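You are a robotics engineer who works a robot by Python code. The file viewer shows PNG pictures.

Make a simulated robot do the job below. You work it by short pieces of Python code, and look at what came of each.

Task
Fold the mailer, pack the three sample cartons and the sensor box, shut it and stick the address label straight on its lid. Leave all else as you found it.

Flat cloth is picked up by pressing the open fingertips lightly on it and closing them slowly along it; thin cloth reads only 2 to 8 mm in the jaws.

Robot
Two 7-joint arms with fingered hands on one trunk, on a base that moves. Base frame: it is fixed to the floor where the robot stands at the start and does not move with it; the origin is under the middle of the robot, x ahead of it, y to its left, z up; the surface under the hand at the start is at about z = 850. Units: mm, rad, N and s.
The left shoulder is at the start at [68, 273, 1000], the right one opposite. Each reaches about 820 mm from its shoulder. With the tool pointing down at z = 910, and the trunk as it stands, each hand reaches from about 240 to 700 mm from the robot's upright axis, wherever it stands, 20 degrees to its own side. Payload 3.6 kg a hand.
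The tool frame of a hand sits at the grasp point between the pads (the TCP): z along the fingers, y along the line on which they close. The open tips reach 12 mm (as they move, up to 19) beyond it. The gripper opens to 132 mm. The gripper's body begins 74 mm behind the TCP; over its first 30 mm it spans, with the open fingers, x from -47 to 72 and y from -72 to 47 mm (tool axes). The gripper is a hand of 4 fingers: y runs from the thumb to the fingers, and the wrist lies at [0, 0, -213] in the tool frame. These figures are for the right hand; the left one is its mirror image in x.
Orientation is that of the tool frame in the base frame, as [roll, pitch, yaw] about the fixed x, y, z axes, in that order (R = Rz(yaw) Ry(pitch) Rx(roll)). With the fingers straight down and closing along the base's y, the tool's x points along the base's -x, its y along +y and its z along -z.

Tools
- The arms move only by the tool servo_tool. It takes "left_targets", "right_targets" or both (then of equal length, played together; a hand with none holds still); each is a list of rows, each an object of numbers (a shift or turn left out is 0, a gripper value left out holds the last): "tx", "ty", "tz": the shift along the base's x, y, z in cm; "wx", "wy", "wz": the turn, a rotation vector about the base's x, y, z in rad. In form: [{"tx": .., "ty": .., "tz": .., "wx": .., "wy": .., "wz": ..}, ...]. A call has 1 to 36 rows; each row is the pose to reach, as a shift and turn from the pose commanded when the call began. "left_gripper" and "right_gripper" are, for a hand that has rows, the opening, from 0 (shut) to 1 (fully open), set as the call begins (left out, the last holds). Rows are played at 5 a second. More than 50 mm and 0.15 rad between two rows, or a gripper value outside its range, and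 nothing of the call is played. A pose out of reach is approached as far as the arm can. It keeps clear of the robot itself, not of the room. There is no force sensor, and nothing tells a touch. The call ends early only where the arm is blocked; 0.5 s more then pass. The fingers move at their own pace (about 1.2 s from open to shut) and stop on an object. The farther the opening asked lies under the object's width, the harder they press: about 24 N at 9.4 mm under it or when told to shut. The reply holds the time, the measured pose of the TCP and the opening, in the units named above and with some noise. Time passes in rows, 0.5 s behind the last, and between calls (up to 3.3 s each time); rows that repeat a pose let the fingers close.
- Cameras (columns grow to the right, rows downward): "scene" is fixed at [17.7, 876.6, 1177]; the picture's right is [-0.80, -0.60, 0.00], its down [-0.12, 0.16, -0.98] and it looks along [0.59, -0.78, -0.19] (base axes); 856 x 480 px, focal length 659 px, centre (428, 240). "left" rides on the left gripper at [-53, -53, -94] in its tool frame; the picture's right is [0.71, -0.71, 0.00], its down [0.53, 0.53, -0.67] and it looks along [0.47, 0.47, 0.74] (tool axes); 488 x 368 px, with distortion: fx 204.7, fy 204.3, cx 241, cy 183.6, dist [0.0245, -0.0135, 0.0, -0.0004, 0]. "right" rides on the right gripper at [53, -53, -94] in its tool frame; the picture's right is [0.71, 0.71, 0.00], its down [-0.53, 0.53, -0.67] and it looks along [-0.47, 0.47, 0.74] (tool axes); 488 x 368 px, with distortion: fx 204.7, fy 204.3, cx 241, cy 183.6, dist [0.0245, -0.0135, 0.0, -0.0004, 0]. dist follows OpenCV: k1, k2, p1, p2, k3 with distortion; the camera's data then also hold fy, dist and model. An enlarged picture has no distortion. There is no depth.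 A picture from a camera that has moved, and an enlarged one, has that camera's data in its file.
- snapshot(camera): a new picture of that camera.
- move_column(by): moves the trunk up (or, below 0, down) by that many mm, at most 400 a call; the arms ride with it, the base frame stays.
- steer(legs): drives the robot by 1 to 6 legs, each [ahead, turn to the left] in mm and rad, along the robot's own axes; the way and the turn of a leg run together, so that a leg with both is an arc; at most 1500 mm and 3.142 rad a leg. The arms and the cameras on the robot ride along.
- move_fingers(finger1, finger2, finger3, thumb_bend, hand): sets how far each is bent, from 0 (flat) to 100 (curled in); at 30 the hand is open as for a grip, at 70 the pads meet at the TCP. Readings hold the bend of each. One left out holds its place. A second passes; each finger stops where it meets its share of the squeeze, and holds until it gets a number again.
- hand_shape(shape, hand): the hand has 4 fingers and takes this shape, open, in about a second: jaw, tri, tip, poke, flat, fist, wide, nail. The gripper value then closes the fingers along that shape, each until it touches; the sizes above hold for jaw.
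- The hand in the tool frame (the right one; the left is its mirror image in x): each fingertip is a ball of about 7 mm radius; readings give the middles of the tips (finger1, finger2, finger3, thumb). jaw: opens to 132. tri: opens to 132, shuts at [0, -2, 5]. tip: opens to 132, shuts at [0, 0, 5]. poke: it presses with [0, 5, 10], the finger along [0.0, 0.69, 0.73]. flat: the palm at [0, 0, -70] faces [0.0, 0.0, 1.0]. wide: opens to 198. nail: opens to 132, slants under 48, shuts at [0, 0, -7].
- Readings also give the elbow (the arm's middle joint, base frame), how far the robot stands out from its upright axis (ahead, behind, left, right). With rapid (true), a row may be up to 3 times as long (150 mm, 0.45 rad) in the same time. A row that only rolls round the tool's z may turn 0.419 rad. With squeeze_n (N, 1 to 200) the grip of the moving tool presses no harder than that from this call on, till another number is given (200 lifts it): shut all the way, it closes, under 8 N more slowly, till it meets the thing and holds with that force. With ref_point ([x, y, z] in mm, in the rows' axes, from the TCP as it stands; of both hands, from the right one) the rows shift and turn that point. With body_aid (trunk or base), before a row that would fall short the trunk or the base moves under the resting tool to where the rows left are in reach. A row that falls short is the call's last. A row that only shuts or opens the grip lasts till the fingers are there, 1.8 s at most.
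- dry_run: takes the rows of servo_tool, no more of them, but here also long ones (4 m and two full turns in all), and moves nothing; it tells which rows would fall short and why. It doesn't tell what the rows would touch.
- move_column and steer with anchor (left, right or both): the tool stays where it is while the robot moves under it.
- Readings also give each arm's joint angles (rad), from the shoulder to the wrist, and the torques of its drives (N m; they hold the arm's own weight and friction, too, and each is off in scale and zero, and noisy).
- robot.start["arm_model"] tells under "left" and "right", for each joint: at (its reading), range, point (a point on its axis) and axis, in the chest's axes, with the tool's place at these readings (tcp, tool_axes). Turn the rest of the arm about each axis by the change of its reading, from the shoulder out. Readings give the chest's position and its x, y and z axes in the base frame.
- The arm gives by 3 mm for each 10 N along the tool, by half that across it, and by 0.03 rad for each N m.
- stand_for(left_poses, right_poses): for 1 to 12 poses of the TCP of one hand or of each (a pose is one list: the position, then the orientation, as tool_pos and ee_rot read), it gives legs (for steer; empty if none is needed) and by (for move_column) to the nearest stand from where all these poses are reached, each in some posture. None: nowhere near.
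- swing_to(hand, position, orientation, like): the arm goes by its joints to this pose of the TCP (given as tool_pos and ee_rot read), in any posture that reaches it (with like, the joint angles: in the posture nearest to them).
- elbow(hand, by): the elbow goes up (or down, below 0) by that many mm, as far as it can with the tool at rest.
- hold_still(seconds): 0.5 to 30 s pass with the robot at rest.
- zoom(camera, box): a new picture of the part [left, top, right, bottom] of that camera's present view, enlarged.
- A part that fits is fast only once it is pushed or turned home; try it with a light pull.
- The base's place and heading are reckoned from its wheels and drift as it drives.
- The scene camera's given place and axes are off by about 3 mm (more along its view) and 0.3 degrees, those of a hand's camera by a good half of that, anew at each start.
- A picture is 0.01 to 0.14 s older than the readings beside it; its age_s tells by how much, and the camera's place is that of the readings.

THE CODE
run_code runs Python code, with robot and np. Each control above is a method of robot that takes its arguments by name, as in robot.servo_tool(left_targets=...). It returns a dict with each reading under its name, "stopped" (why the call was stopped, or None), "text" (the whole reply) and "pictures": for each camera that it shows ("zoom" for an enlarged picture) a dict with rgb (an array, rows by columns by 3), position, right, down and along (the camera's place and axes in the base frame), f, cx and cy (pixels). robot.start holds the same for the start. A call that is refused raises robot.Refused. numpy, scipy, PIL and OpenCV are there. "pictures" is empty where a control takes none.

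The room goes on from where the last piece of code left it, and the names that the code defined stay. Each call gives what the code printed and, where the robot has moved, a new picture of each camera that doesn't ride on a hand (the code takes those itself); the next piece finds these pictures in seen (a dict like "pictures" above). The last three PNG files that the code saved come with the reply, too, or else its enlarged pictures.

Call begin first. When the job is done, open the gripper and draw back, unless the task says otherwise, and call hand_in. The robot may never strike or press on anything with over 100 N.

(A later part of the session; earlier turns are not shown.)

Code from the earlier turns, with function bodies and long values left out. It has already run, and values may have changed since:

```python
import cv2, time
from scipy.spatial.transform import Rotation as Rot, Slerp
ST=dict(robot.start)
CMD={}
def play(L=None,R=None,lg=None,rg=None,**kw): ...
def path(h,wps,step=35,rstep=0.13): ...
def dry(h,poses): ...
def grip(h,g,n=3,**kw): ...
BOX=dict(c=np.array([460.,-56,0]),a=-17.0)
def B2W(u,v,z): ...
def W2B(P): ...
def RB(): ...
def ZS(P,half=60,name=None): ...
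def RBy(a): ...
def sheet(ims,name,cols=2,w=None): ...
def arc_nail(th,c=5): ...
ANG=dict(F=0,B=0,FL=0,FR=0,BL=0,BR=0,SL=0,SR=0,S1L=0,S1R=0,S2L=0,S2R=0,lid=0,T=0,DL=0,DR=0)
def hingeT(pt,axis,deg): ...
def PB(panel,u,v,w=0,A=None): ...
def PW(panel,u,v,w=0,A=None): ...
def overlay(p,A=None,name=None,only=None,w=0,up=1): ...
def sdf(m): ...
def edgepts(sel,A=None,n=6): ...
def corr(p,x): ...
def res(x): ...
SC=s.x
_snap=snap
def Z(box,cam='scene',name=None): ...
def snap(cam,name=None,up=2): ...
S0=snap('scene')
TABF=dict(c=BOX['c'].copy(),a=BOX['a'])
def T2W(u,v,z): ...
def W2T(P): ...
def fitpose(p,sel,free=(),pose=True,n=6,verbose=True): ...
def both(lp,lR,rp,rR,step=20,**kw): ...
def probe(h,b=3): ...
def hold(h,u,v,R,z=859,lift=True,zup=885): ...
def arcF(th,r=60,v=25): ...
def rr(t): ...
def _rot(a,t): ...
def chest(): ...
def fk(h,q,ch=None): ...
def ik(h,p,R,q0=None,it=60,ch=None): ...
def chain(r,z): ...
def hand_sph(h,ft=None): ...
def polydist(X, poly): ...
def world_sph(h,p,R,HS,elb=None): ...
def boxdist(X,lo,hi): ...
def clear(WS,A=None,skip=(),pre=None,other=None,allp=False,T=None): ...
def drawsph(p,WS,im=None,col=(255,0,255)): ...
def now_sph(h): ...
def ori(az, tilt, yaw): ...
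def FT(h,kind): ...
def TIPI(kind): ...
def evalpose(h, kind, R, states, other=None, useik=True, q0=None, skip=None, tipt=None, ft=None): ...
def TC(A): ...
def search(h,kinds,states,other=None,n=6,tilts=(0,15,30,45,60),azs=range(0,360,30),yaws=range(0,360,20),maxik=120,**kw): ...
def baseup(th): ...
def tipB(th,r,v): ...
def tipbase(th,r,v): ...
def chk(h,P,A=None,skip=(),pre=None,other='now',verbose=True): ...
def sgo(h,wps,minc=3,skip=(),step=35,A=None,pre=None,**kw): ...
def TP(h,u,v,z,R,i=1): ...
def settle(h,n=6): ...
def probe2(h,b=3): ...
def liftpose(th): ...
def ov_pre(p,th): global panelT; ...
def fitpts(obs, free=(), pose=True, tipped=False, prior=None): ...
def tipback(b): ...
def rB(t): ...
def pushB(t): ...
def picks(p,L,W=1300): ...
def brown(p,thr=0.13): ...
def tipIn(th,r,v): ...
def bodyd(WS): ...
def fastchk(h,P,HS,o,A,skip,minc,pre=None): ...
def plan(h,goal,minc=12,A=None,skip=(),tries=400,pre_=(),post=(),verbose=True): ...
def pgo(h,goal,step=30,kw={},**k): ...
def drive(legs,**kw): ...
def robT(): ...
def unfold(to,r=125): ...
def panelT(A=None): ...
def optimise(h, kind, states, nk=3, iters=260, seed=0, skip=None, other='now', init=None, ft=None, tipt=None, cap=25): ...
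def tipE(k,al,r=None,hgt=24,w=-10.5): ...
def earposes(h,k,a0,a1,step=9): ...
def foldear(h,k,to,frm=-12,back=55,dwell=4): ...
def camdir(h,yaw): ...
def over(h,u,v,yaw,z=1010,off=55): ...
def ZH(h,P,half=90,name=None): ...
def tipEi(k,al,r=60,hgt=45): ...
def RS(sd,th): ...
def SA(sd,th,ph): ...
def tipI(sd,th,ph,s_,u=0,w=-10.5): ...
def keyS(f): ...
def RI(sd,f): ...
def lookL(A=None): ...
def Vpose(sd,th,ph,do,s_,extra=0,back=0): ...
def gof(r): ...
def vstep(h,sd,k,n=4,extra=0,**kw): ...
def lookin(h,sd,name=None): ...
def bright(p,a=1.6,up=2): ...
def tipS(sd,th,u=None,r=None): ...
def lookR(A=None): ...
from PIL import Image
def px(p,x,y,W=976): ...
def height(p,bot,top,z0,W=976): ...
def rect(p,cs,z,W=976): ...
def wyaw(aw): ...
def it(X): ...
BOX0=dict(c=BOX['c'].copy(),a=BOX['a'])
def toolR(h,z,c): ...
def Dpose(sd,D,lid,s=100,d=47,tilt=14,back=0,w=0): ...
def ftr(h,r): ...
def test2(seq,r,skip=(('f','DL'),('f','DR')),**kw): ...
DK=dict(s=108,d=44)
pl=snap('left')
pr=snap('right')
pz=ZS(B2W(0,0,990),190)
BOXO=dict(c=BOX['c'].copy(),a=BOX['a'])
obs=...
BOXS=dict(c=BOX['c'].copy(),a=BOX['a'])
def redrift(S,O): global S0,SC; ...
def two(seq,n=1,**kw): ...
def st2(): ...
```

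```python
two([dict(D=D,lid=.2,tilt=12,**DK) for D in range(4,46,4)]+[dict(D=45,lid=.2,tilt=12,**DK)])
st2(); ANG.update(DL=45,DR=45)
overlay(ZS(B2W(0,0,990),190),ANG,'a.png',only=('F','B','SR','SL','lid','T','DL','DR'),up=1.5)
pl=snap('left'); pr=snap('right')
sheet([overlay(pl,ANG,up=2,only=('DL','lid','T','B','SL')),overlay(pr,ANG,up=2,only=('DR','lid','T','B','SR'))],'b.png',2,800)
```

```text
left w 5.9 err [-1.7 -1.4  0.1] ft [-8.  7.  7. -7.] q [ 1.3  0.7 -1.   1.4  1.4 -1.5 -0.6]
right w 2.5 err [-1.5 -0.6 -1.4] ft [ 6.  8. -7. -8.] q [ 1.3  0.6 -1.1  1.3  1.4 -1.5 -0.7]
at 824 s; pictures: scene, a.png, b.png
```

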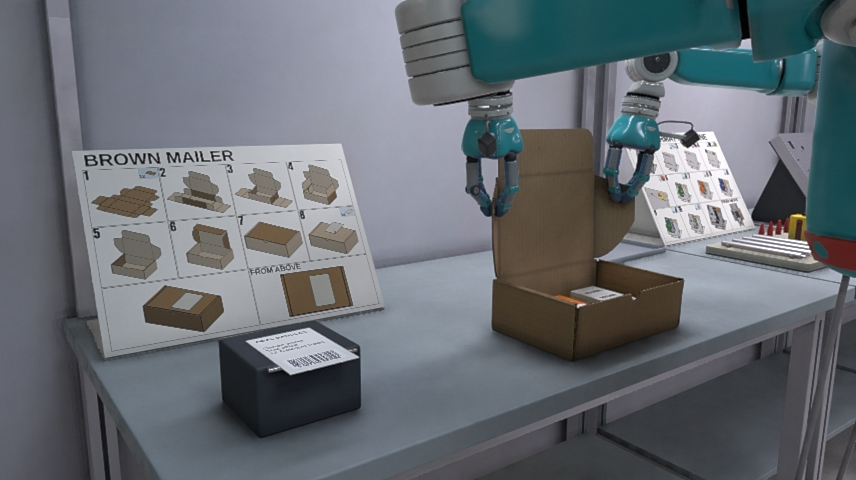

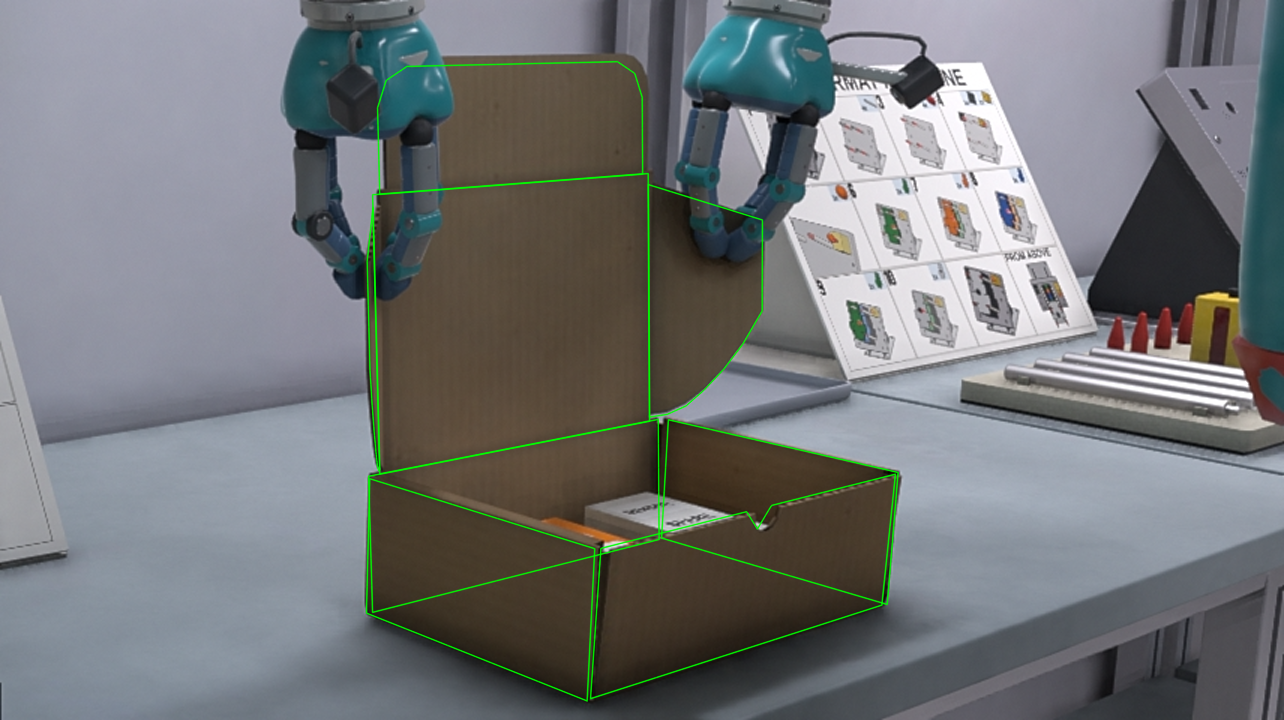

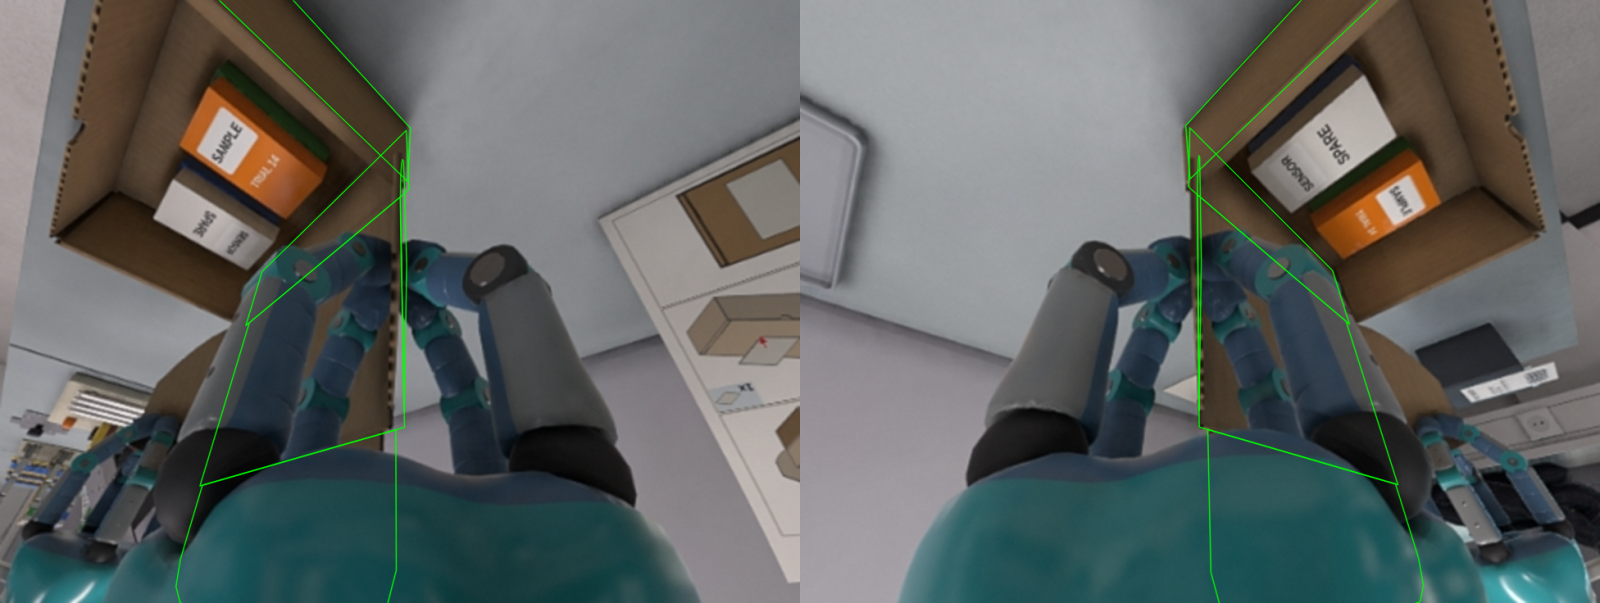

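```python
two([dict(D=D,lid=.2,tilt=12,**DK) for D in range(50,101,5)]+[dict(D=100,lid=.2,tilt=12,**DK)])
st2(); ANG.update(DL=100,DR=100)
overlay(ZS(B2W(0,0,990),190),ANG,'a.png',only=('F','B','SR','SL','lid','T','DL','DR'),up=1.5)
pl=snap('left'); pr=snap('right')
sheet([overlay(pl,ANG,up=2,only=('DL','lid','T','B','SL')),overlay(pr,ANG,up=2,only=('DR','lid','T','B','SR'))],'b.png',2,800)
for sd,h in (('L','left'),('R','right')): print(dry(h,[Dpose(sd,98,l,tilt=12,**DK) for l in range(0,56,5)]))
```

```text
left w 6.3 err [-2.3 -0.6 -0.6] ft [-8.  7.  8. -7.] q [ 1.3  0.6 -1.1  1.4  1.3 -1.6  0.5]
right w 2.5 err [-0.7  1.1 -2. ] ft [ 6.  7. -7. -8.] q [ 1.4  0.5 -1.1  1.3  1.3 -1.6  0.4]
every row is in reach
left fingertips at the last pose, as now bent (base frame): [[391.0, 79.0, 958.0], [396.0, 80.0, 968.0], [399.0, 91.0, 967.0], [393.0, 90.0, 958.0]]
every row is in reach
right fingertips at the last pose, as now bent (base frame): [[340.0, -107.0, 957.0], [344.0, -109.0, 966.0], [341.0, -118.0, 965.0], [336.0, -116.0, 957.0]]
at 827 s; pictures: scene, a.png, b.png
```

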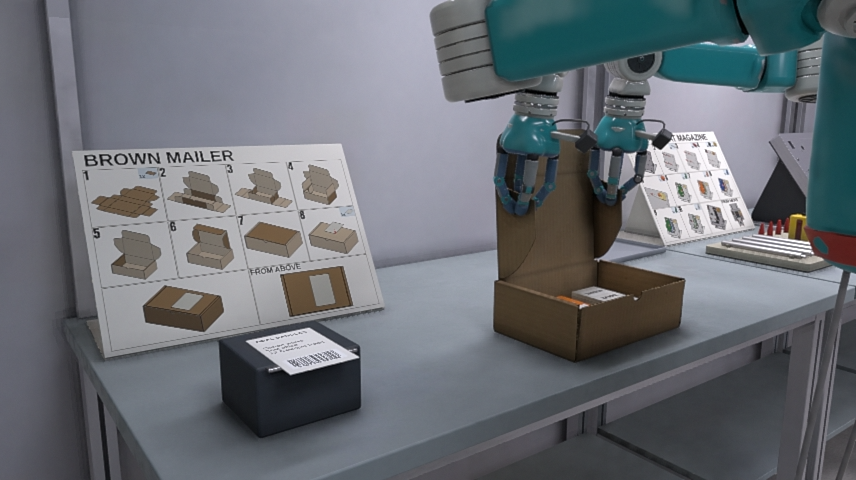

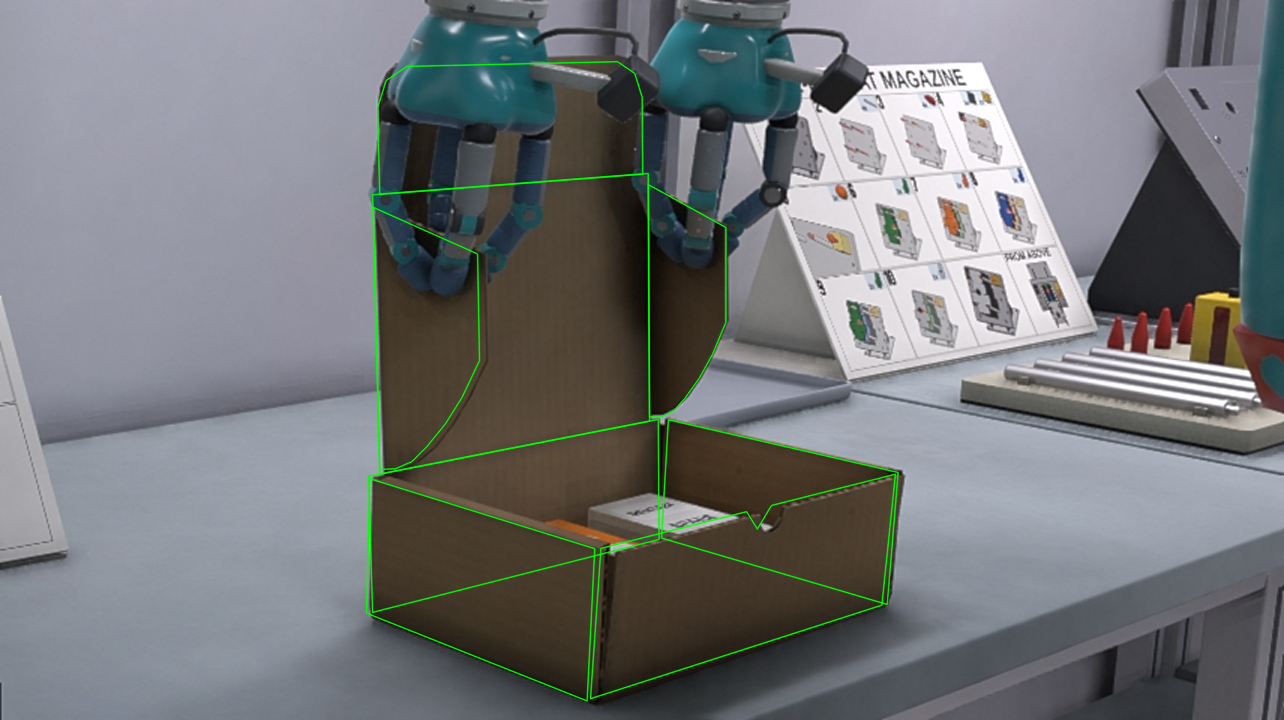

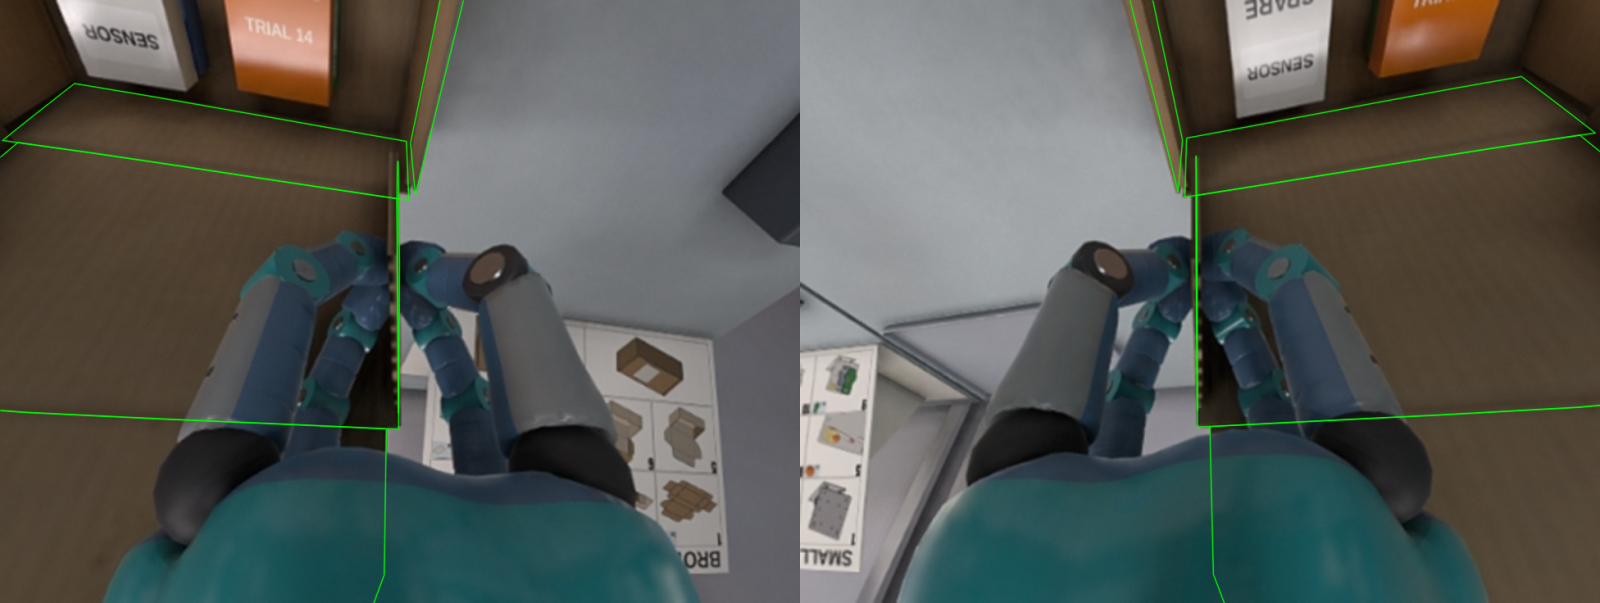

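```python
two([dict(D=99,lid=l,tilt=12,**DK) for l in np.arange(3,33,3)]+[dict(D=99,lid=32,tilt=12,**DK)])
st2(); ANG.update(DL=99,DR=99,lid=32)
overlay(ZS(B2W(0,0,970),170),ANG,'a.png',only=('F','B','SR','SL','lid','T','DL','DR'),up=1.5)
pl=snap('left'); pr=snap('right')
sheet([overlay(pl,ANG,up=2,only=('DL','lid','T','B','SL')),overlay(pr,ANG,up=2,only=('DR','lid','T','B','SR'))],'b.png',2,800)
```

```text
left w 5.8 err [-4.7 -0.6  2. ] ft [-8.  7.  9. -7.] q [ 1.2  0.7 -1.3  2.1  0.6 -1.6  1. ]
right w 2.4 err [-1.4 -0.2 -0.1] ft [ 6.  7. -7. -8.] q [ 1.2  0.6 -1.3  2.   0.6 -1.6  1. ]
at 830 s; pictures: scene, a.png, b.png
```

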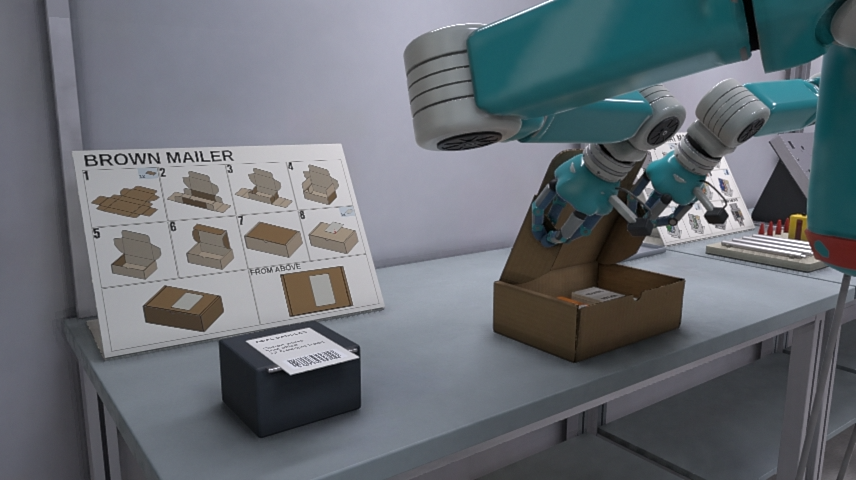

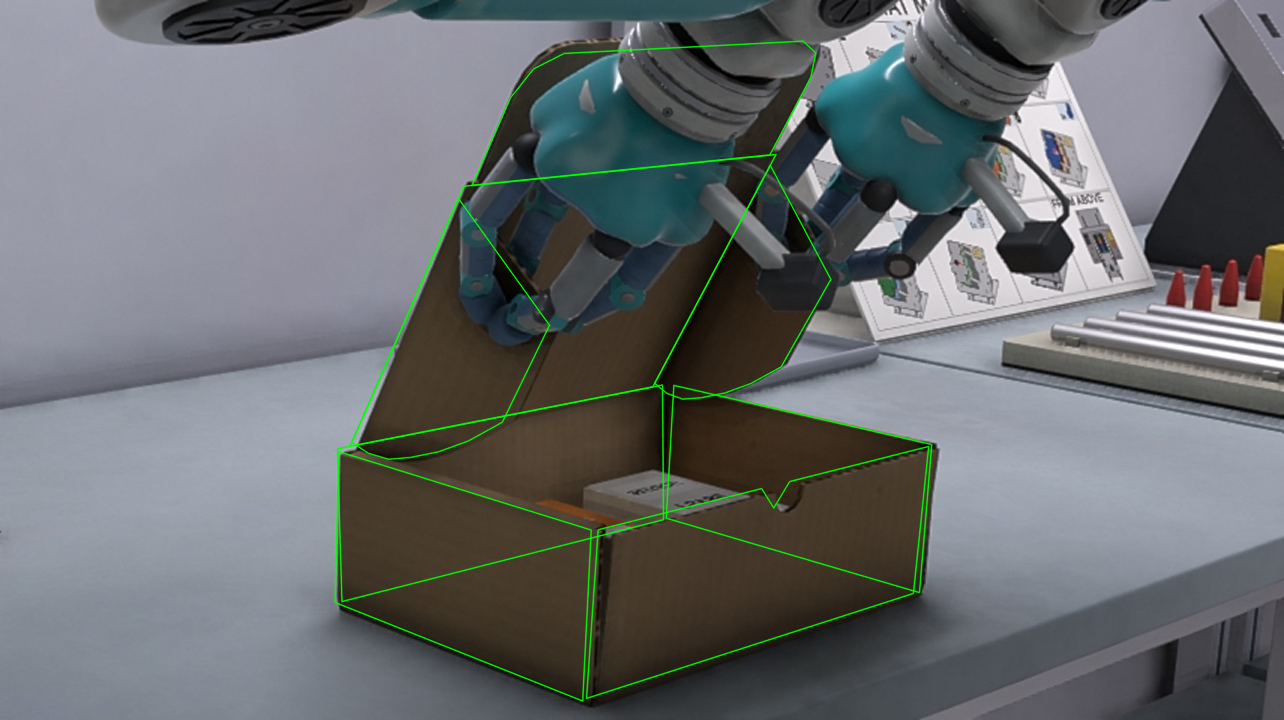

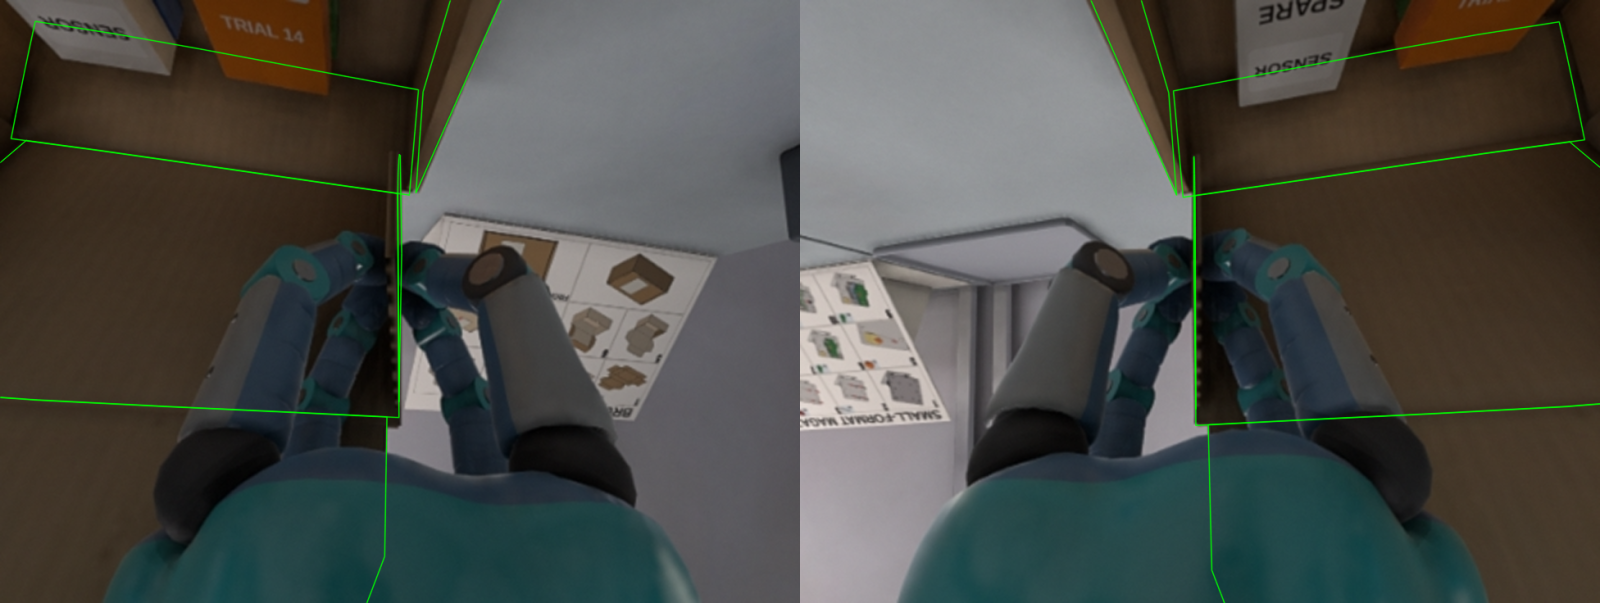

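```python
two([dict(D=98,lid=l,tilt=12-(l-32)/23*3,**DK) for l in (35,38,41,44,47,50,52.5,55,55)])
st2(); ANG.update(DL=98,DR=98,lid=55)
overlay(ZS(B2W(0,0,960),150),ANG,'a.png',only=('F','B','SR','SL','lid','T','DL','DR'),up=1.5)
pl=snap('left'); pr=snap('right')
sheet([overlay(pl,ANG,up=2,only=('DL','lid','T','B','SL')),overlay(pr,ANG,up=2,only=('DR','lid','T','B','SR'))],'b.png',2,800)
for h in ('left','right'): print([(round(float(x[0]),1),str(x[1]),x[2]) for x in clear(now_sph(h),ANG,(('f','DL'),('f','DR')),allp=True)[:5]])
```

```text
left w 5.4 err [-3.9 -2.   2.5] ft [-8.  7.  8. -7.] q [ 1.   0.6 -1.6  2.1 -0.  -1.7  1.2]
right w 2.4 err [-2.5  0.6 -0.7] ft [ 6.  7. -7. -8.] q [ 1.1  0.5 -1.6  2.   0.  -1.7  1.2]
[(13.0, 'palm', 'T'), (14.8, 'f1p', 'lid'), (18.2, 'f3m', 'S1L'), (19.6, 'f3m', 'S2L'), (21.0, 'f3m', 'SL')]
[(14.5, 'palm', 'T'), (15.0, 'f3m', 'S1R'), (16.6, 'f3m', 'S2R'), (16.7, 'f1p', 'lid'), (17.7, 'f3m', 'SR')]
at 832 s; pictures: scene, a.png, b.png
```

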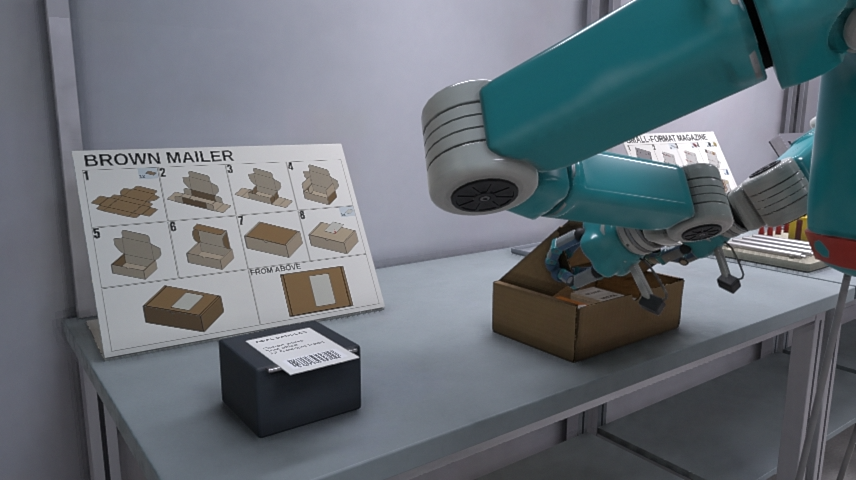

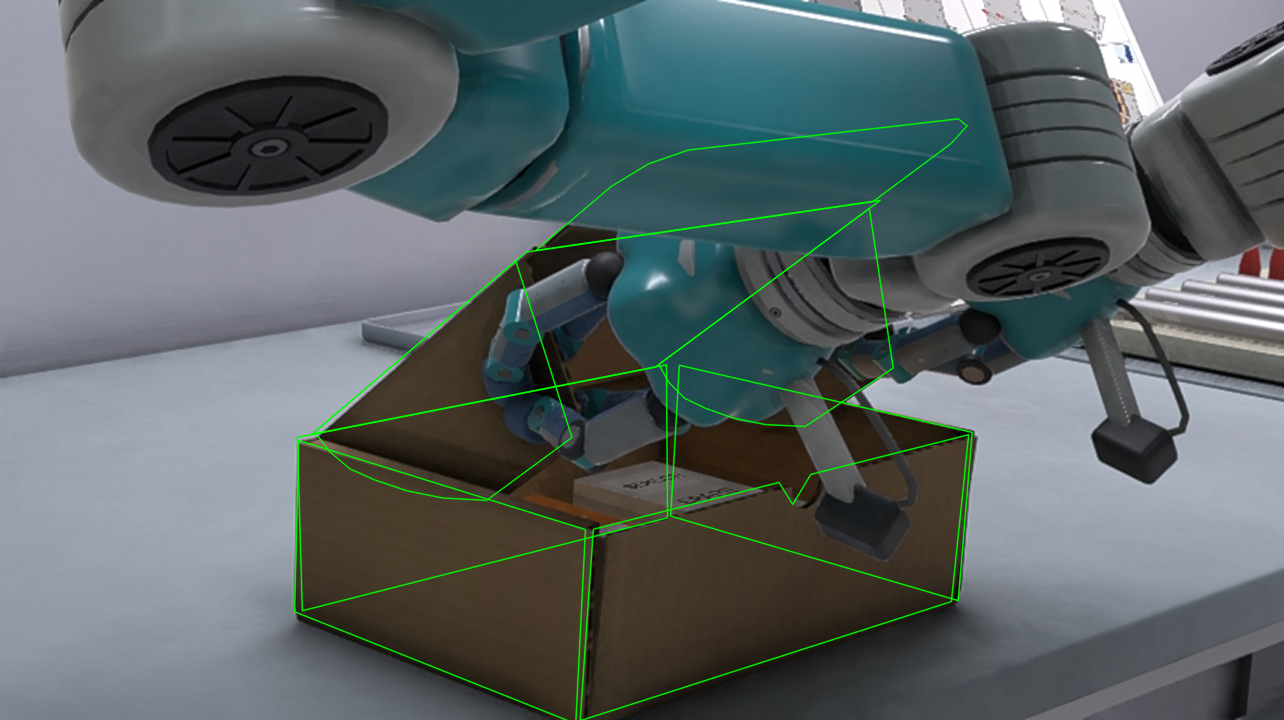

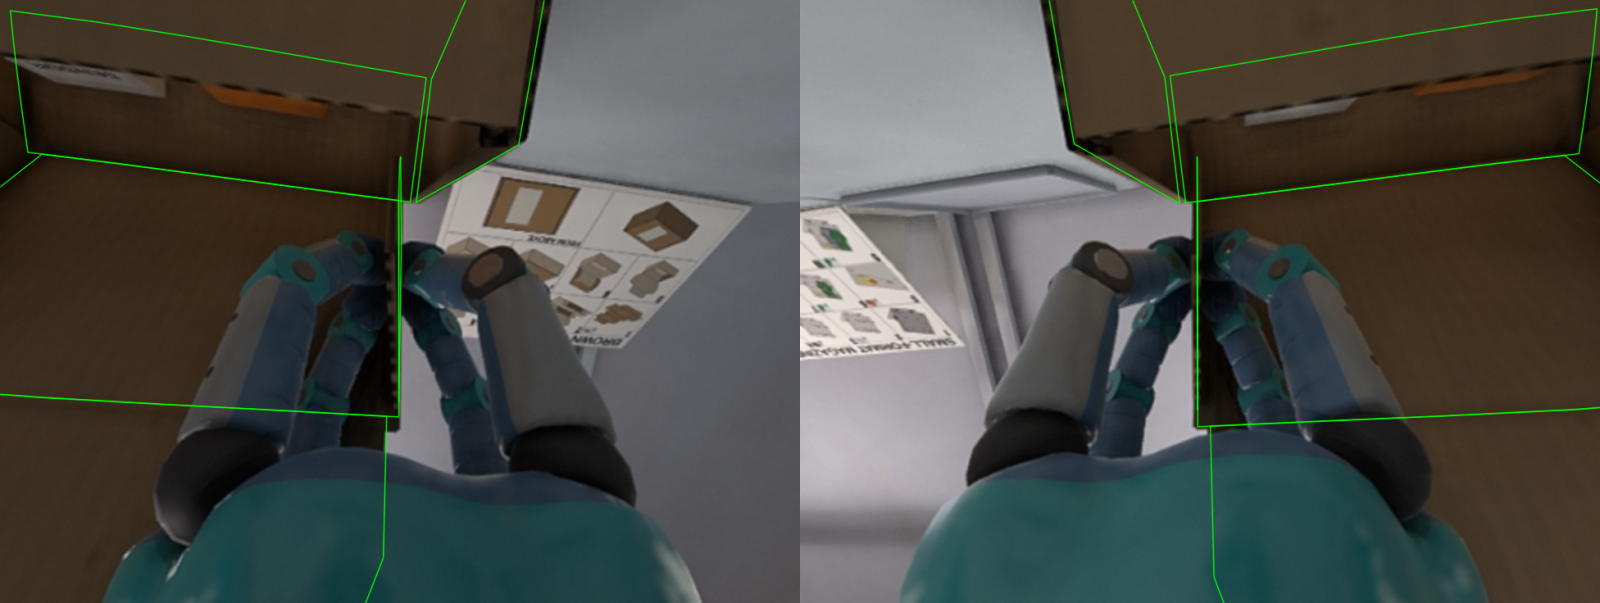

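```python
two([dict(D=D,lid=l,tilt=8,**DK) for D,l in ((95,56.5),(92,58),(92,58),(92,58))])
two([dict(D=92,lid=58,tilt=8,**DK)],n=4,lg=gof(20),rg=gof(20))
st2()
pl=snap('left'); pr=snap('right'); ANG.update(DL=90,DR=90,lid=58)
sheet([overlay(pl,ANG,up=2,only=('DL','lid','T','B','SL')),overlay(pr,ANG,up=2,only=('DR','lid','T','B','SR'))],'b.png',2,800)
two([dict(D=91,lid=57,tilt=8,back=b,**DK) for b in (8,16,26,36,46,56)])
st2()
pl=snap('left'); pr=snap('right')
sheet([overlay(pl,ANG,up=2,only=('DL','lid','T','B','SL')),overlay(pr,ANG,up=2,only=('DR','lid','T','B','SR'))],'c.png',2,800)
overlay(ZS(B2W(0,0,960),150),ANG,'a.png',only=('F','B','SR','SL','lid','T','DL','DR'),up=1.5)
```

```text
left w 25.4 err [-3.6 -1.2 -0.6] ft [-20.  20.  20. -20.] q [ 1.   0.6 -1.6  2.1 -0.1 -1.7  1.1]
right w 28.6 err [-0.6 -0.8 -1.1] ft [ 20.  20. -20. -21.] q [ 1.1  0.5 -1.7  2.  -0.  -1.6  1.2]
left w 25.4 err [-3.7  0.2 -0.9] ft [-20.  20.  20. -20.] q [ 1.   0.6 -1.6  2.3 -0.1 -1.9  1.1]
right w 28.6 err [-1.3  1.4 -1.8] ft [ 20.  20. -20. -20.] q [ 1.1  0.5 -1.7  2.2  0.  -1.8  1.2]
at 837 s; pictures: scene, b.png, c.png, a.png
```

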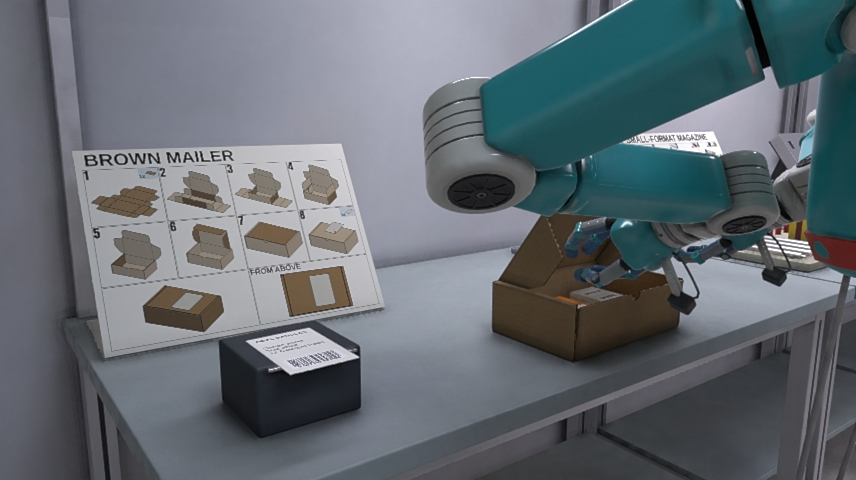

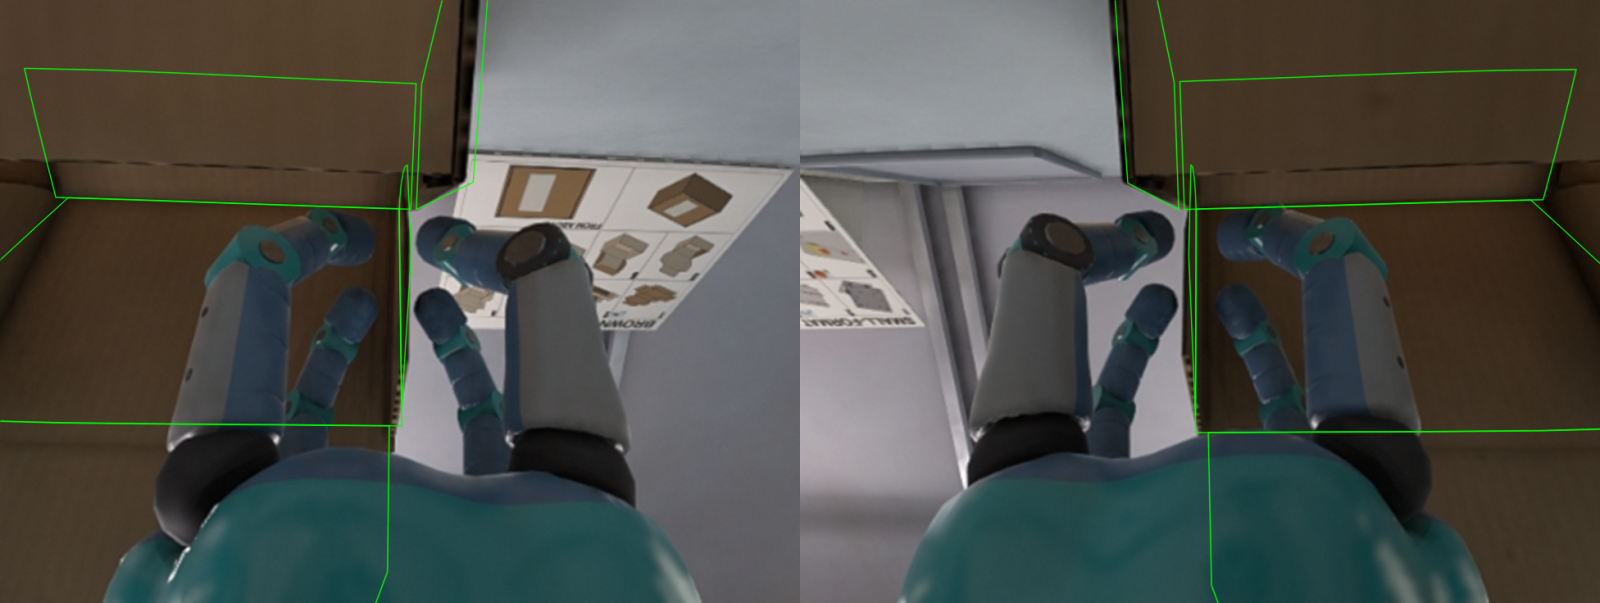

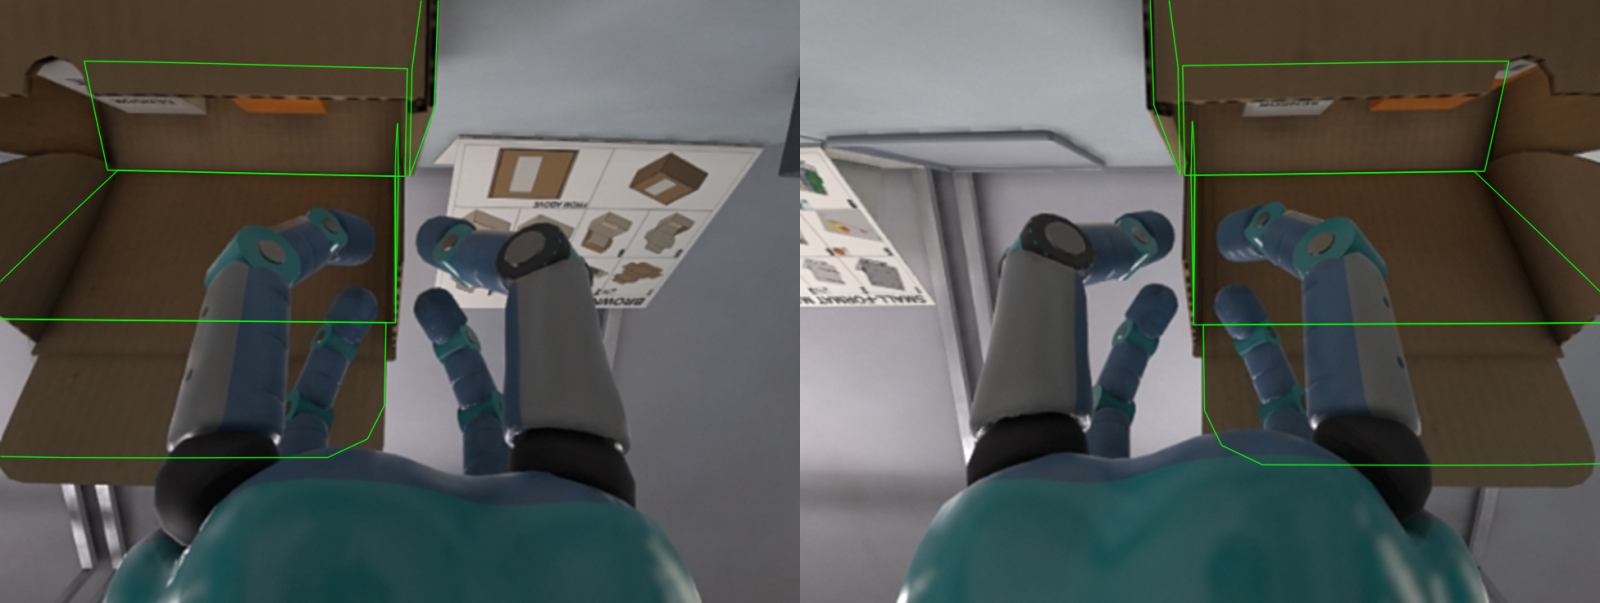

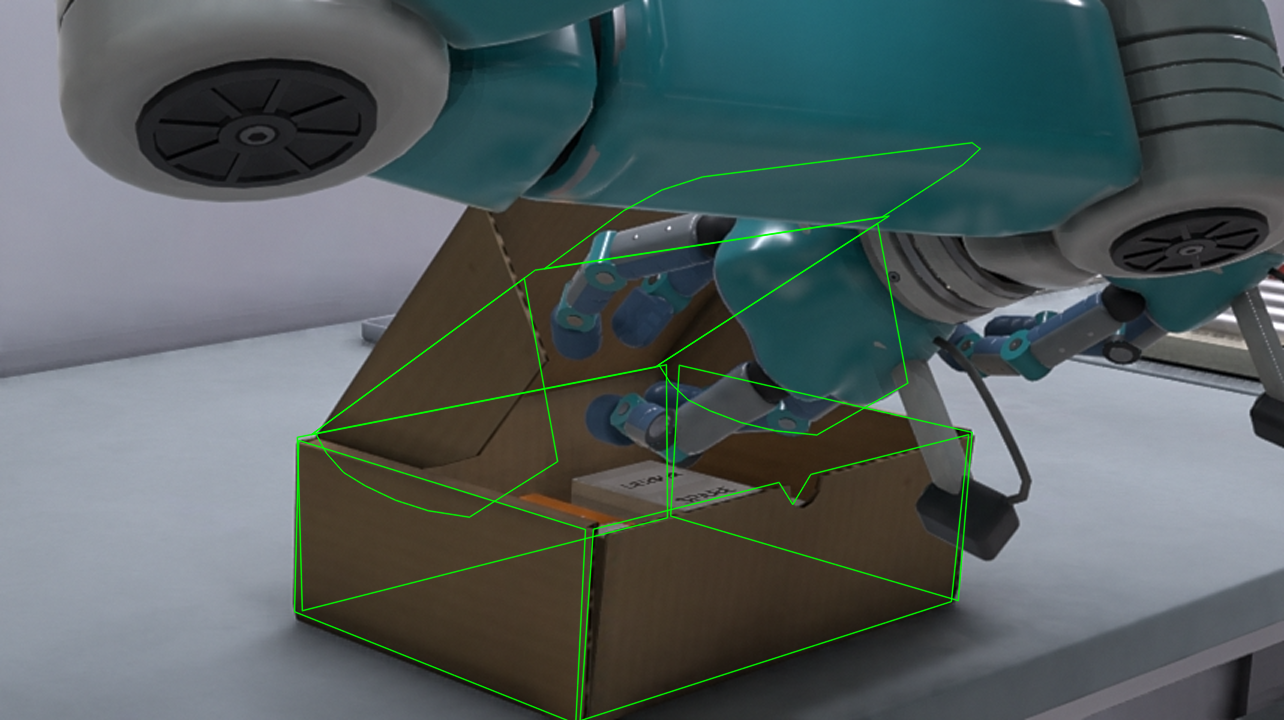

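```python
ANG.update(lid=40,DL=88,DR=88)
L=path('left',[(CMD['left'][0]+RB().apply([0,130,10]),None)],25); R=path('right',[(CMD['right'][0]+RB().apply([0,-130,10]),None)],25)
print(chk('left',L),chk('right',R),dry('left',L)[:200],dry('right',R)[:200])
```

```text
chk left (25.6, 'f1d', 'DL', 0) of 6 q [1.02, 1.13, -1.72, 2.49, -0.17, -1.54, 1.16]
  chk right (25.5, 'f1d', 'DR', 0) of 6 q [1.12, 1.02, -1.78, 2.44, -0.12, -1.57, 1.19]
(25.6, 'f1d', 'DL', 0) (25.5, 'f1d', 'DR', 0) every row is in reach
left fingertips at the last pose, as now bent (base frame): [[374.0, 217.0, 983.0], [387.0, 213.0, 1008.0], [395.0, 240.0, 1008.0], [381.0, 244.0, 983.0]] every row is in reach
right fingertips at the last pose, as now bent (base frame): [[253.0, -213.0, 982.0], [266.0, -217.0, 1007.0], [258.0, -245.0, 1007.0], [245.0, -240.0, 982.0]]
at 837 s; pictures: scene
```

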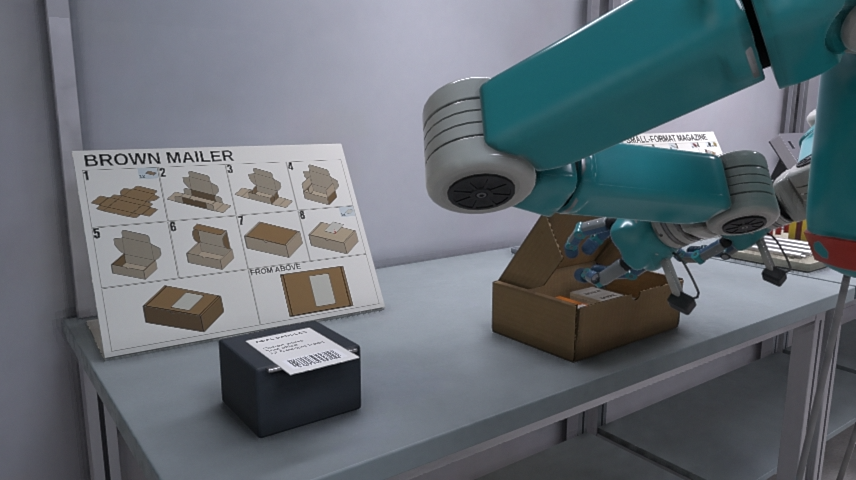

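```python
print(W2T(ST['left_elbow']),W2T(ST['right_elbow']))
WL=[(CMD['left'][0]+RB().apply([0,85,5]),None),(B2W(-30,260,1010),ori(180,35,225)),(B2W(20,290,1020),ori(90,10,150))]
WR=[(CMD['right'][0]+RB().apply([0,-85,5]),None),(B2W(-30,-260,1010),ori(180,35,-45)),(B2W(20,-290,1020),ori(-90,10,30))]
L=path('left',WL,25); R=path('right',WR,25)
cl,cr=chk('left',L),chk('right',R); print(dry('left',L)[:60],dry('right',R)[:60])
if min(cl[0],cr[0])>10:
    play(L=L,R=R)
    play(L=[CMD['left']]*4,R=[CMD['right']]*4,lg=1.0,rg=1.0)
    print(W2T(ST['left_elbow']),W2T(ST['right_elbow']))
    zl=ZH('left',B2W(0,100,970),190); zr=ZH('right',B2W(0,-100,970),190); pz=ZS(B2W(0,0,980),170)
    for p,n in ((zl,'a.png'),(zr,'b.png'),(pz,'c.png')):
        Image.fromarray(cv2.resize(cv2.convertScaleAbs(p['rgb'],alpha=1.4),(1300,int(1300*p['rgb'].shape[0]/p['rgb'].shape[1])),interpolation=cv2.INTER_CUBIC)).save(n)
```

```text
[-248.9  379.2 1146.6] [-249.7 -367.5 1155.6]
  chk left (25.4, 'f1d', 'DL', 0) of 19 q [1.49, 1.14, -1.66, 1.53, 1.91, -1.12, -1.49]
  chk right (25.4, 'f1d', 'DR', 0) of 19 q [1.53, 1.04, -1.69, 1.48, 1.94, -1.12, -1.48]
every row is in reach
left fingertips at the last pose, as n every row is in reach
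right fingertips at the last pose, as 
[-285.2  480.  1320.9] [-281.7 -471.3 1325.1]
at 845 s; pictures: scene, a.png, b.png, c.png
```

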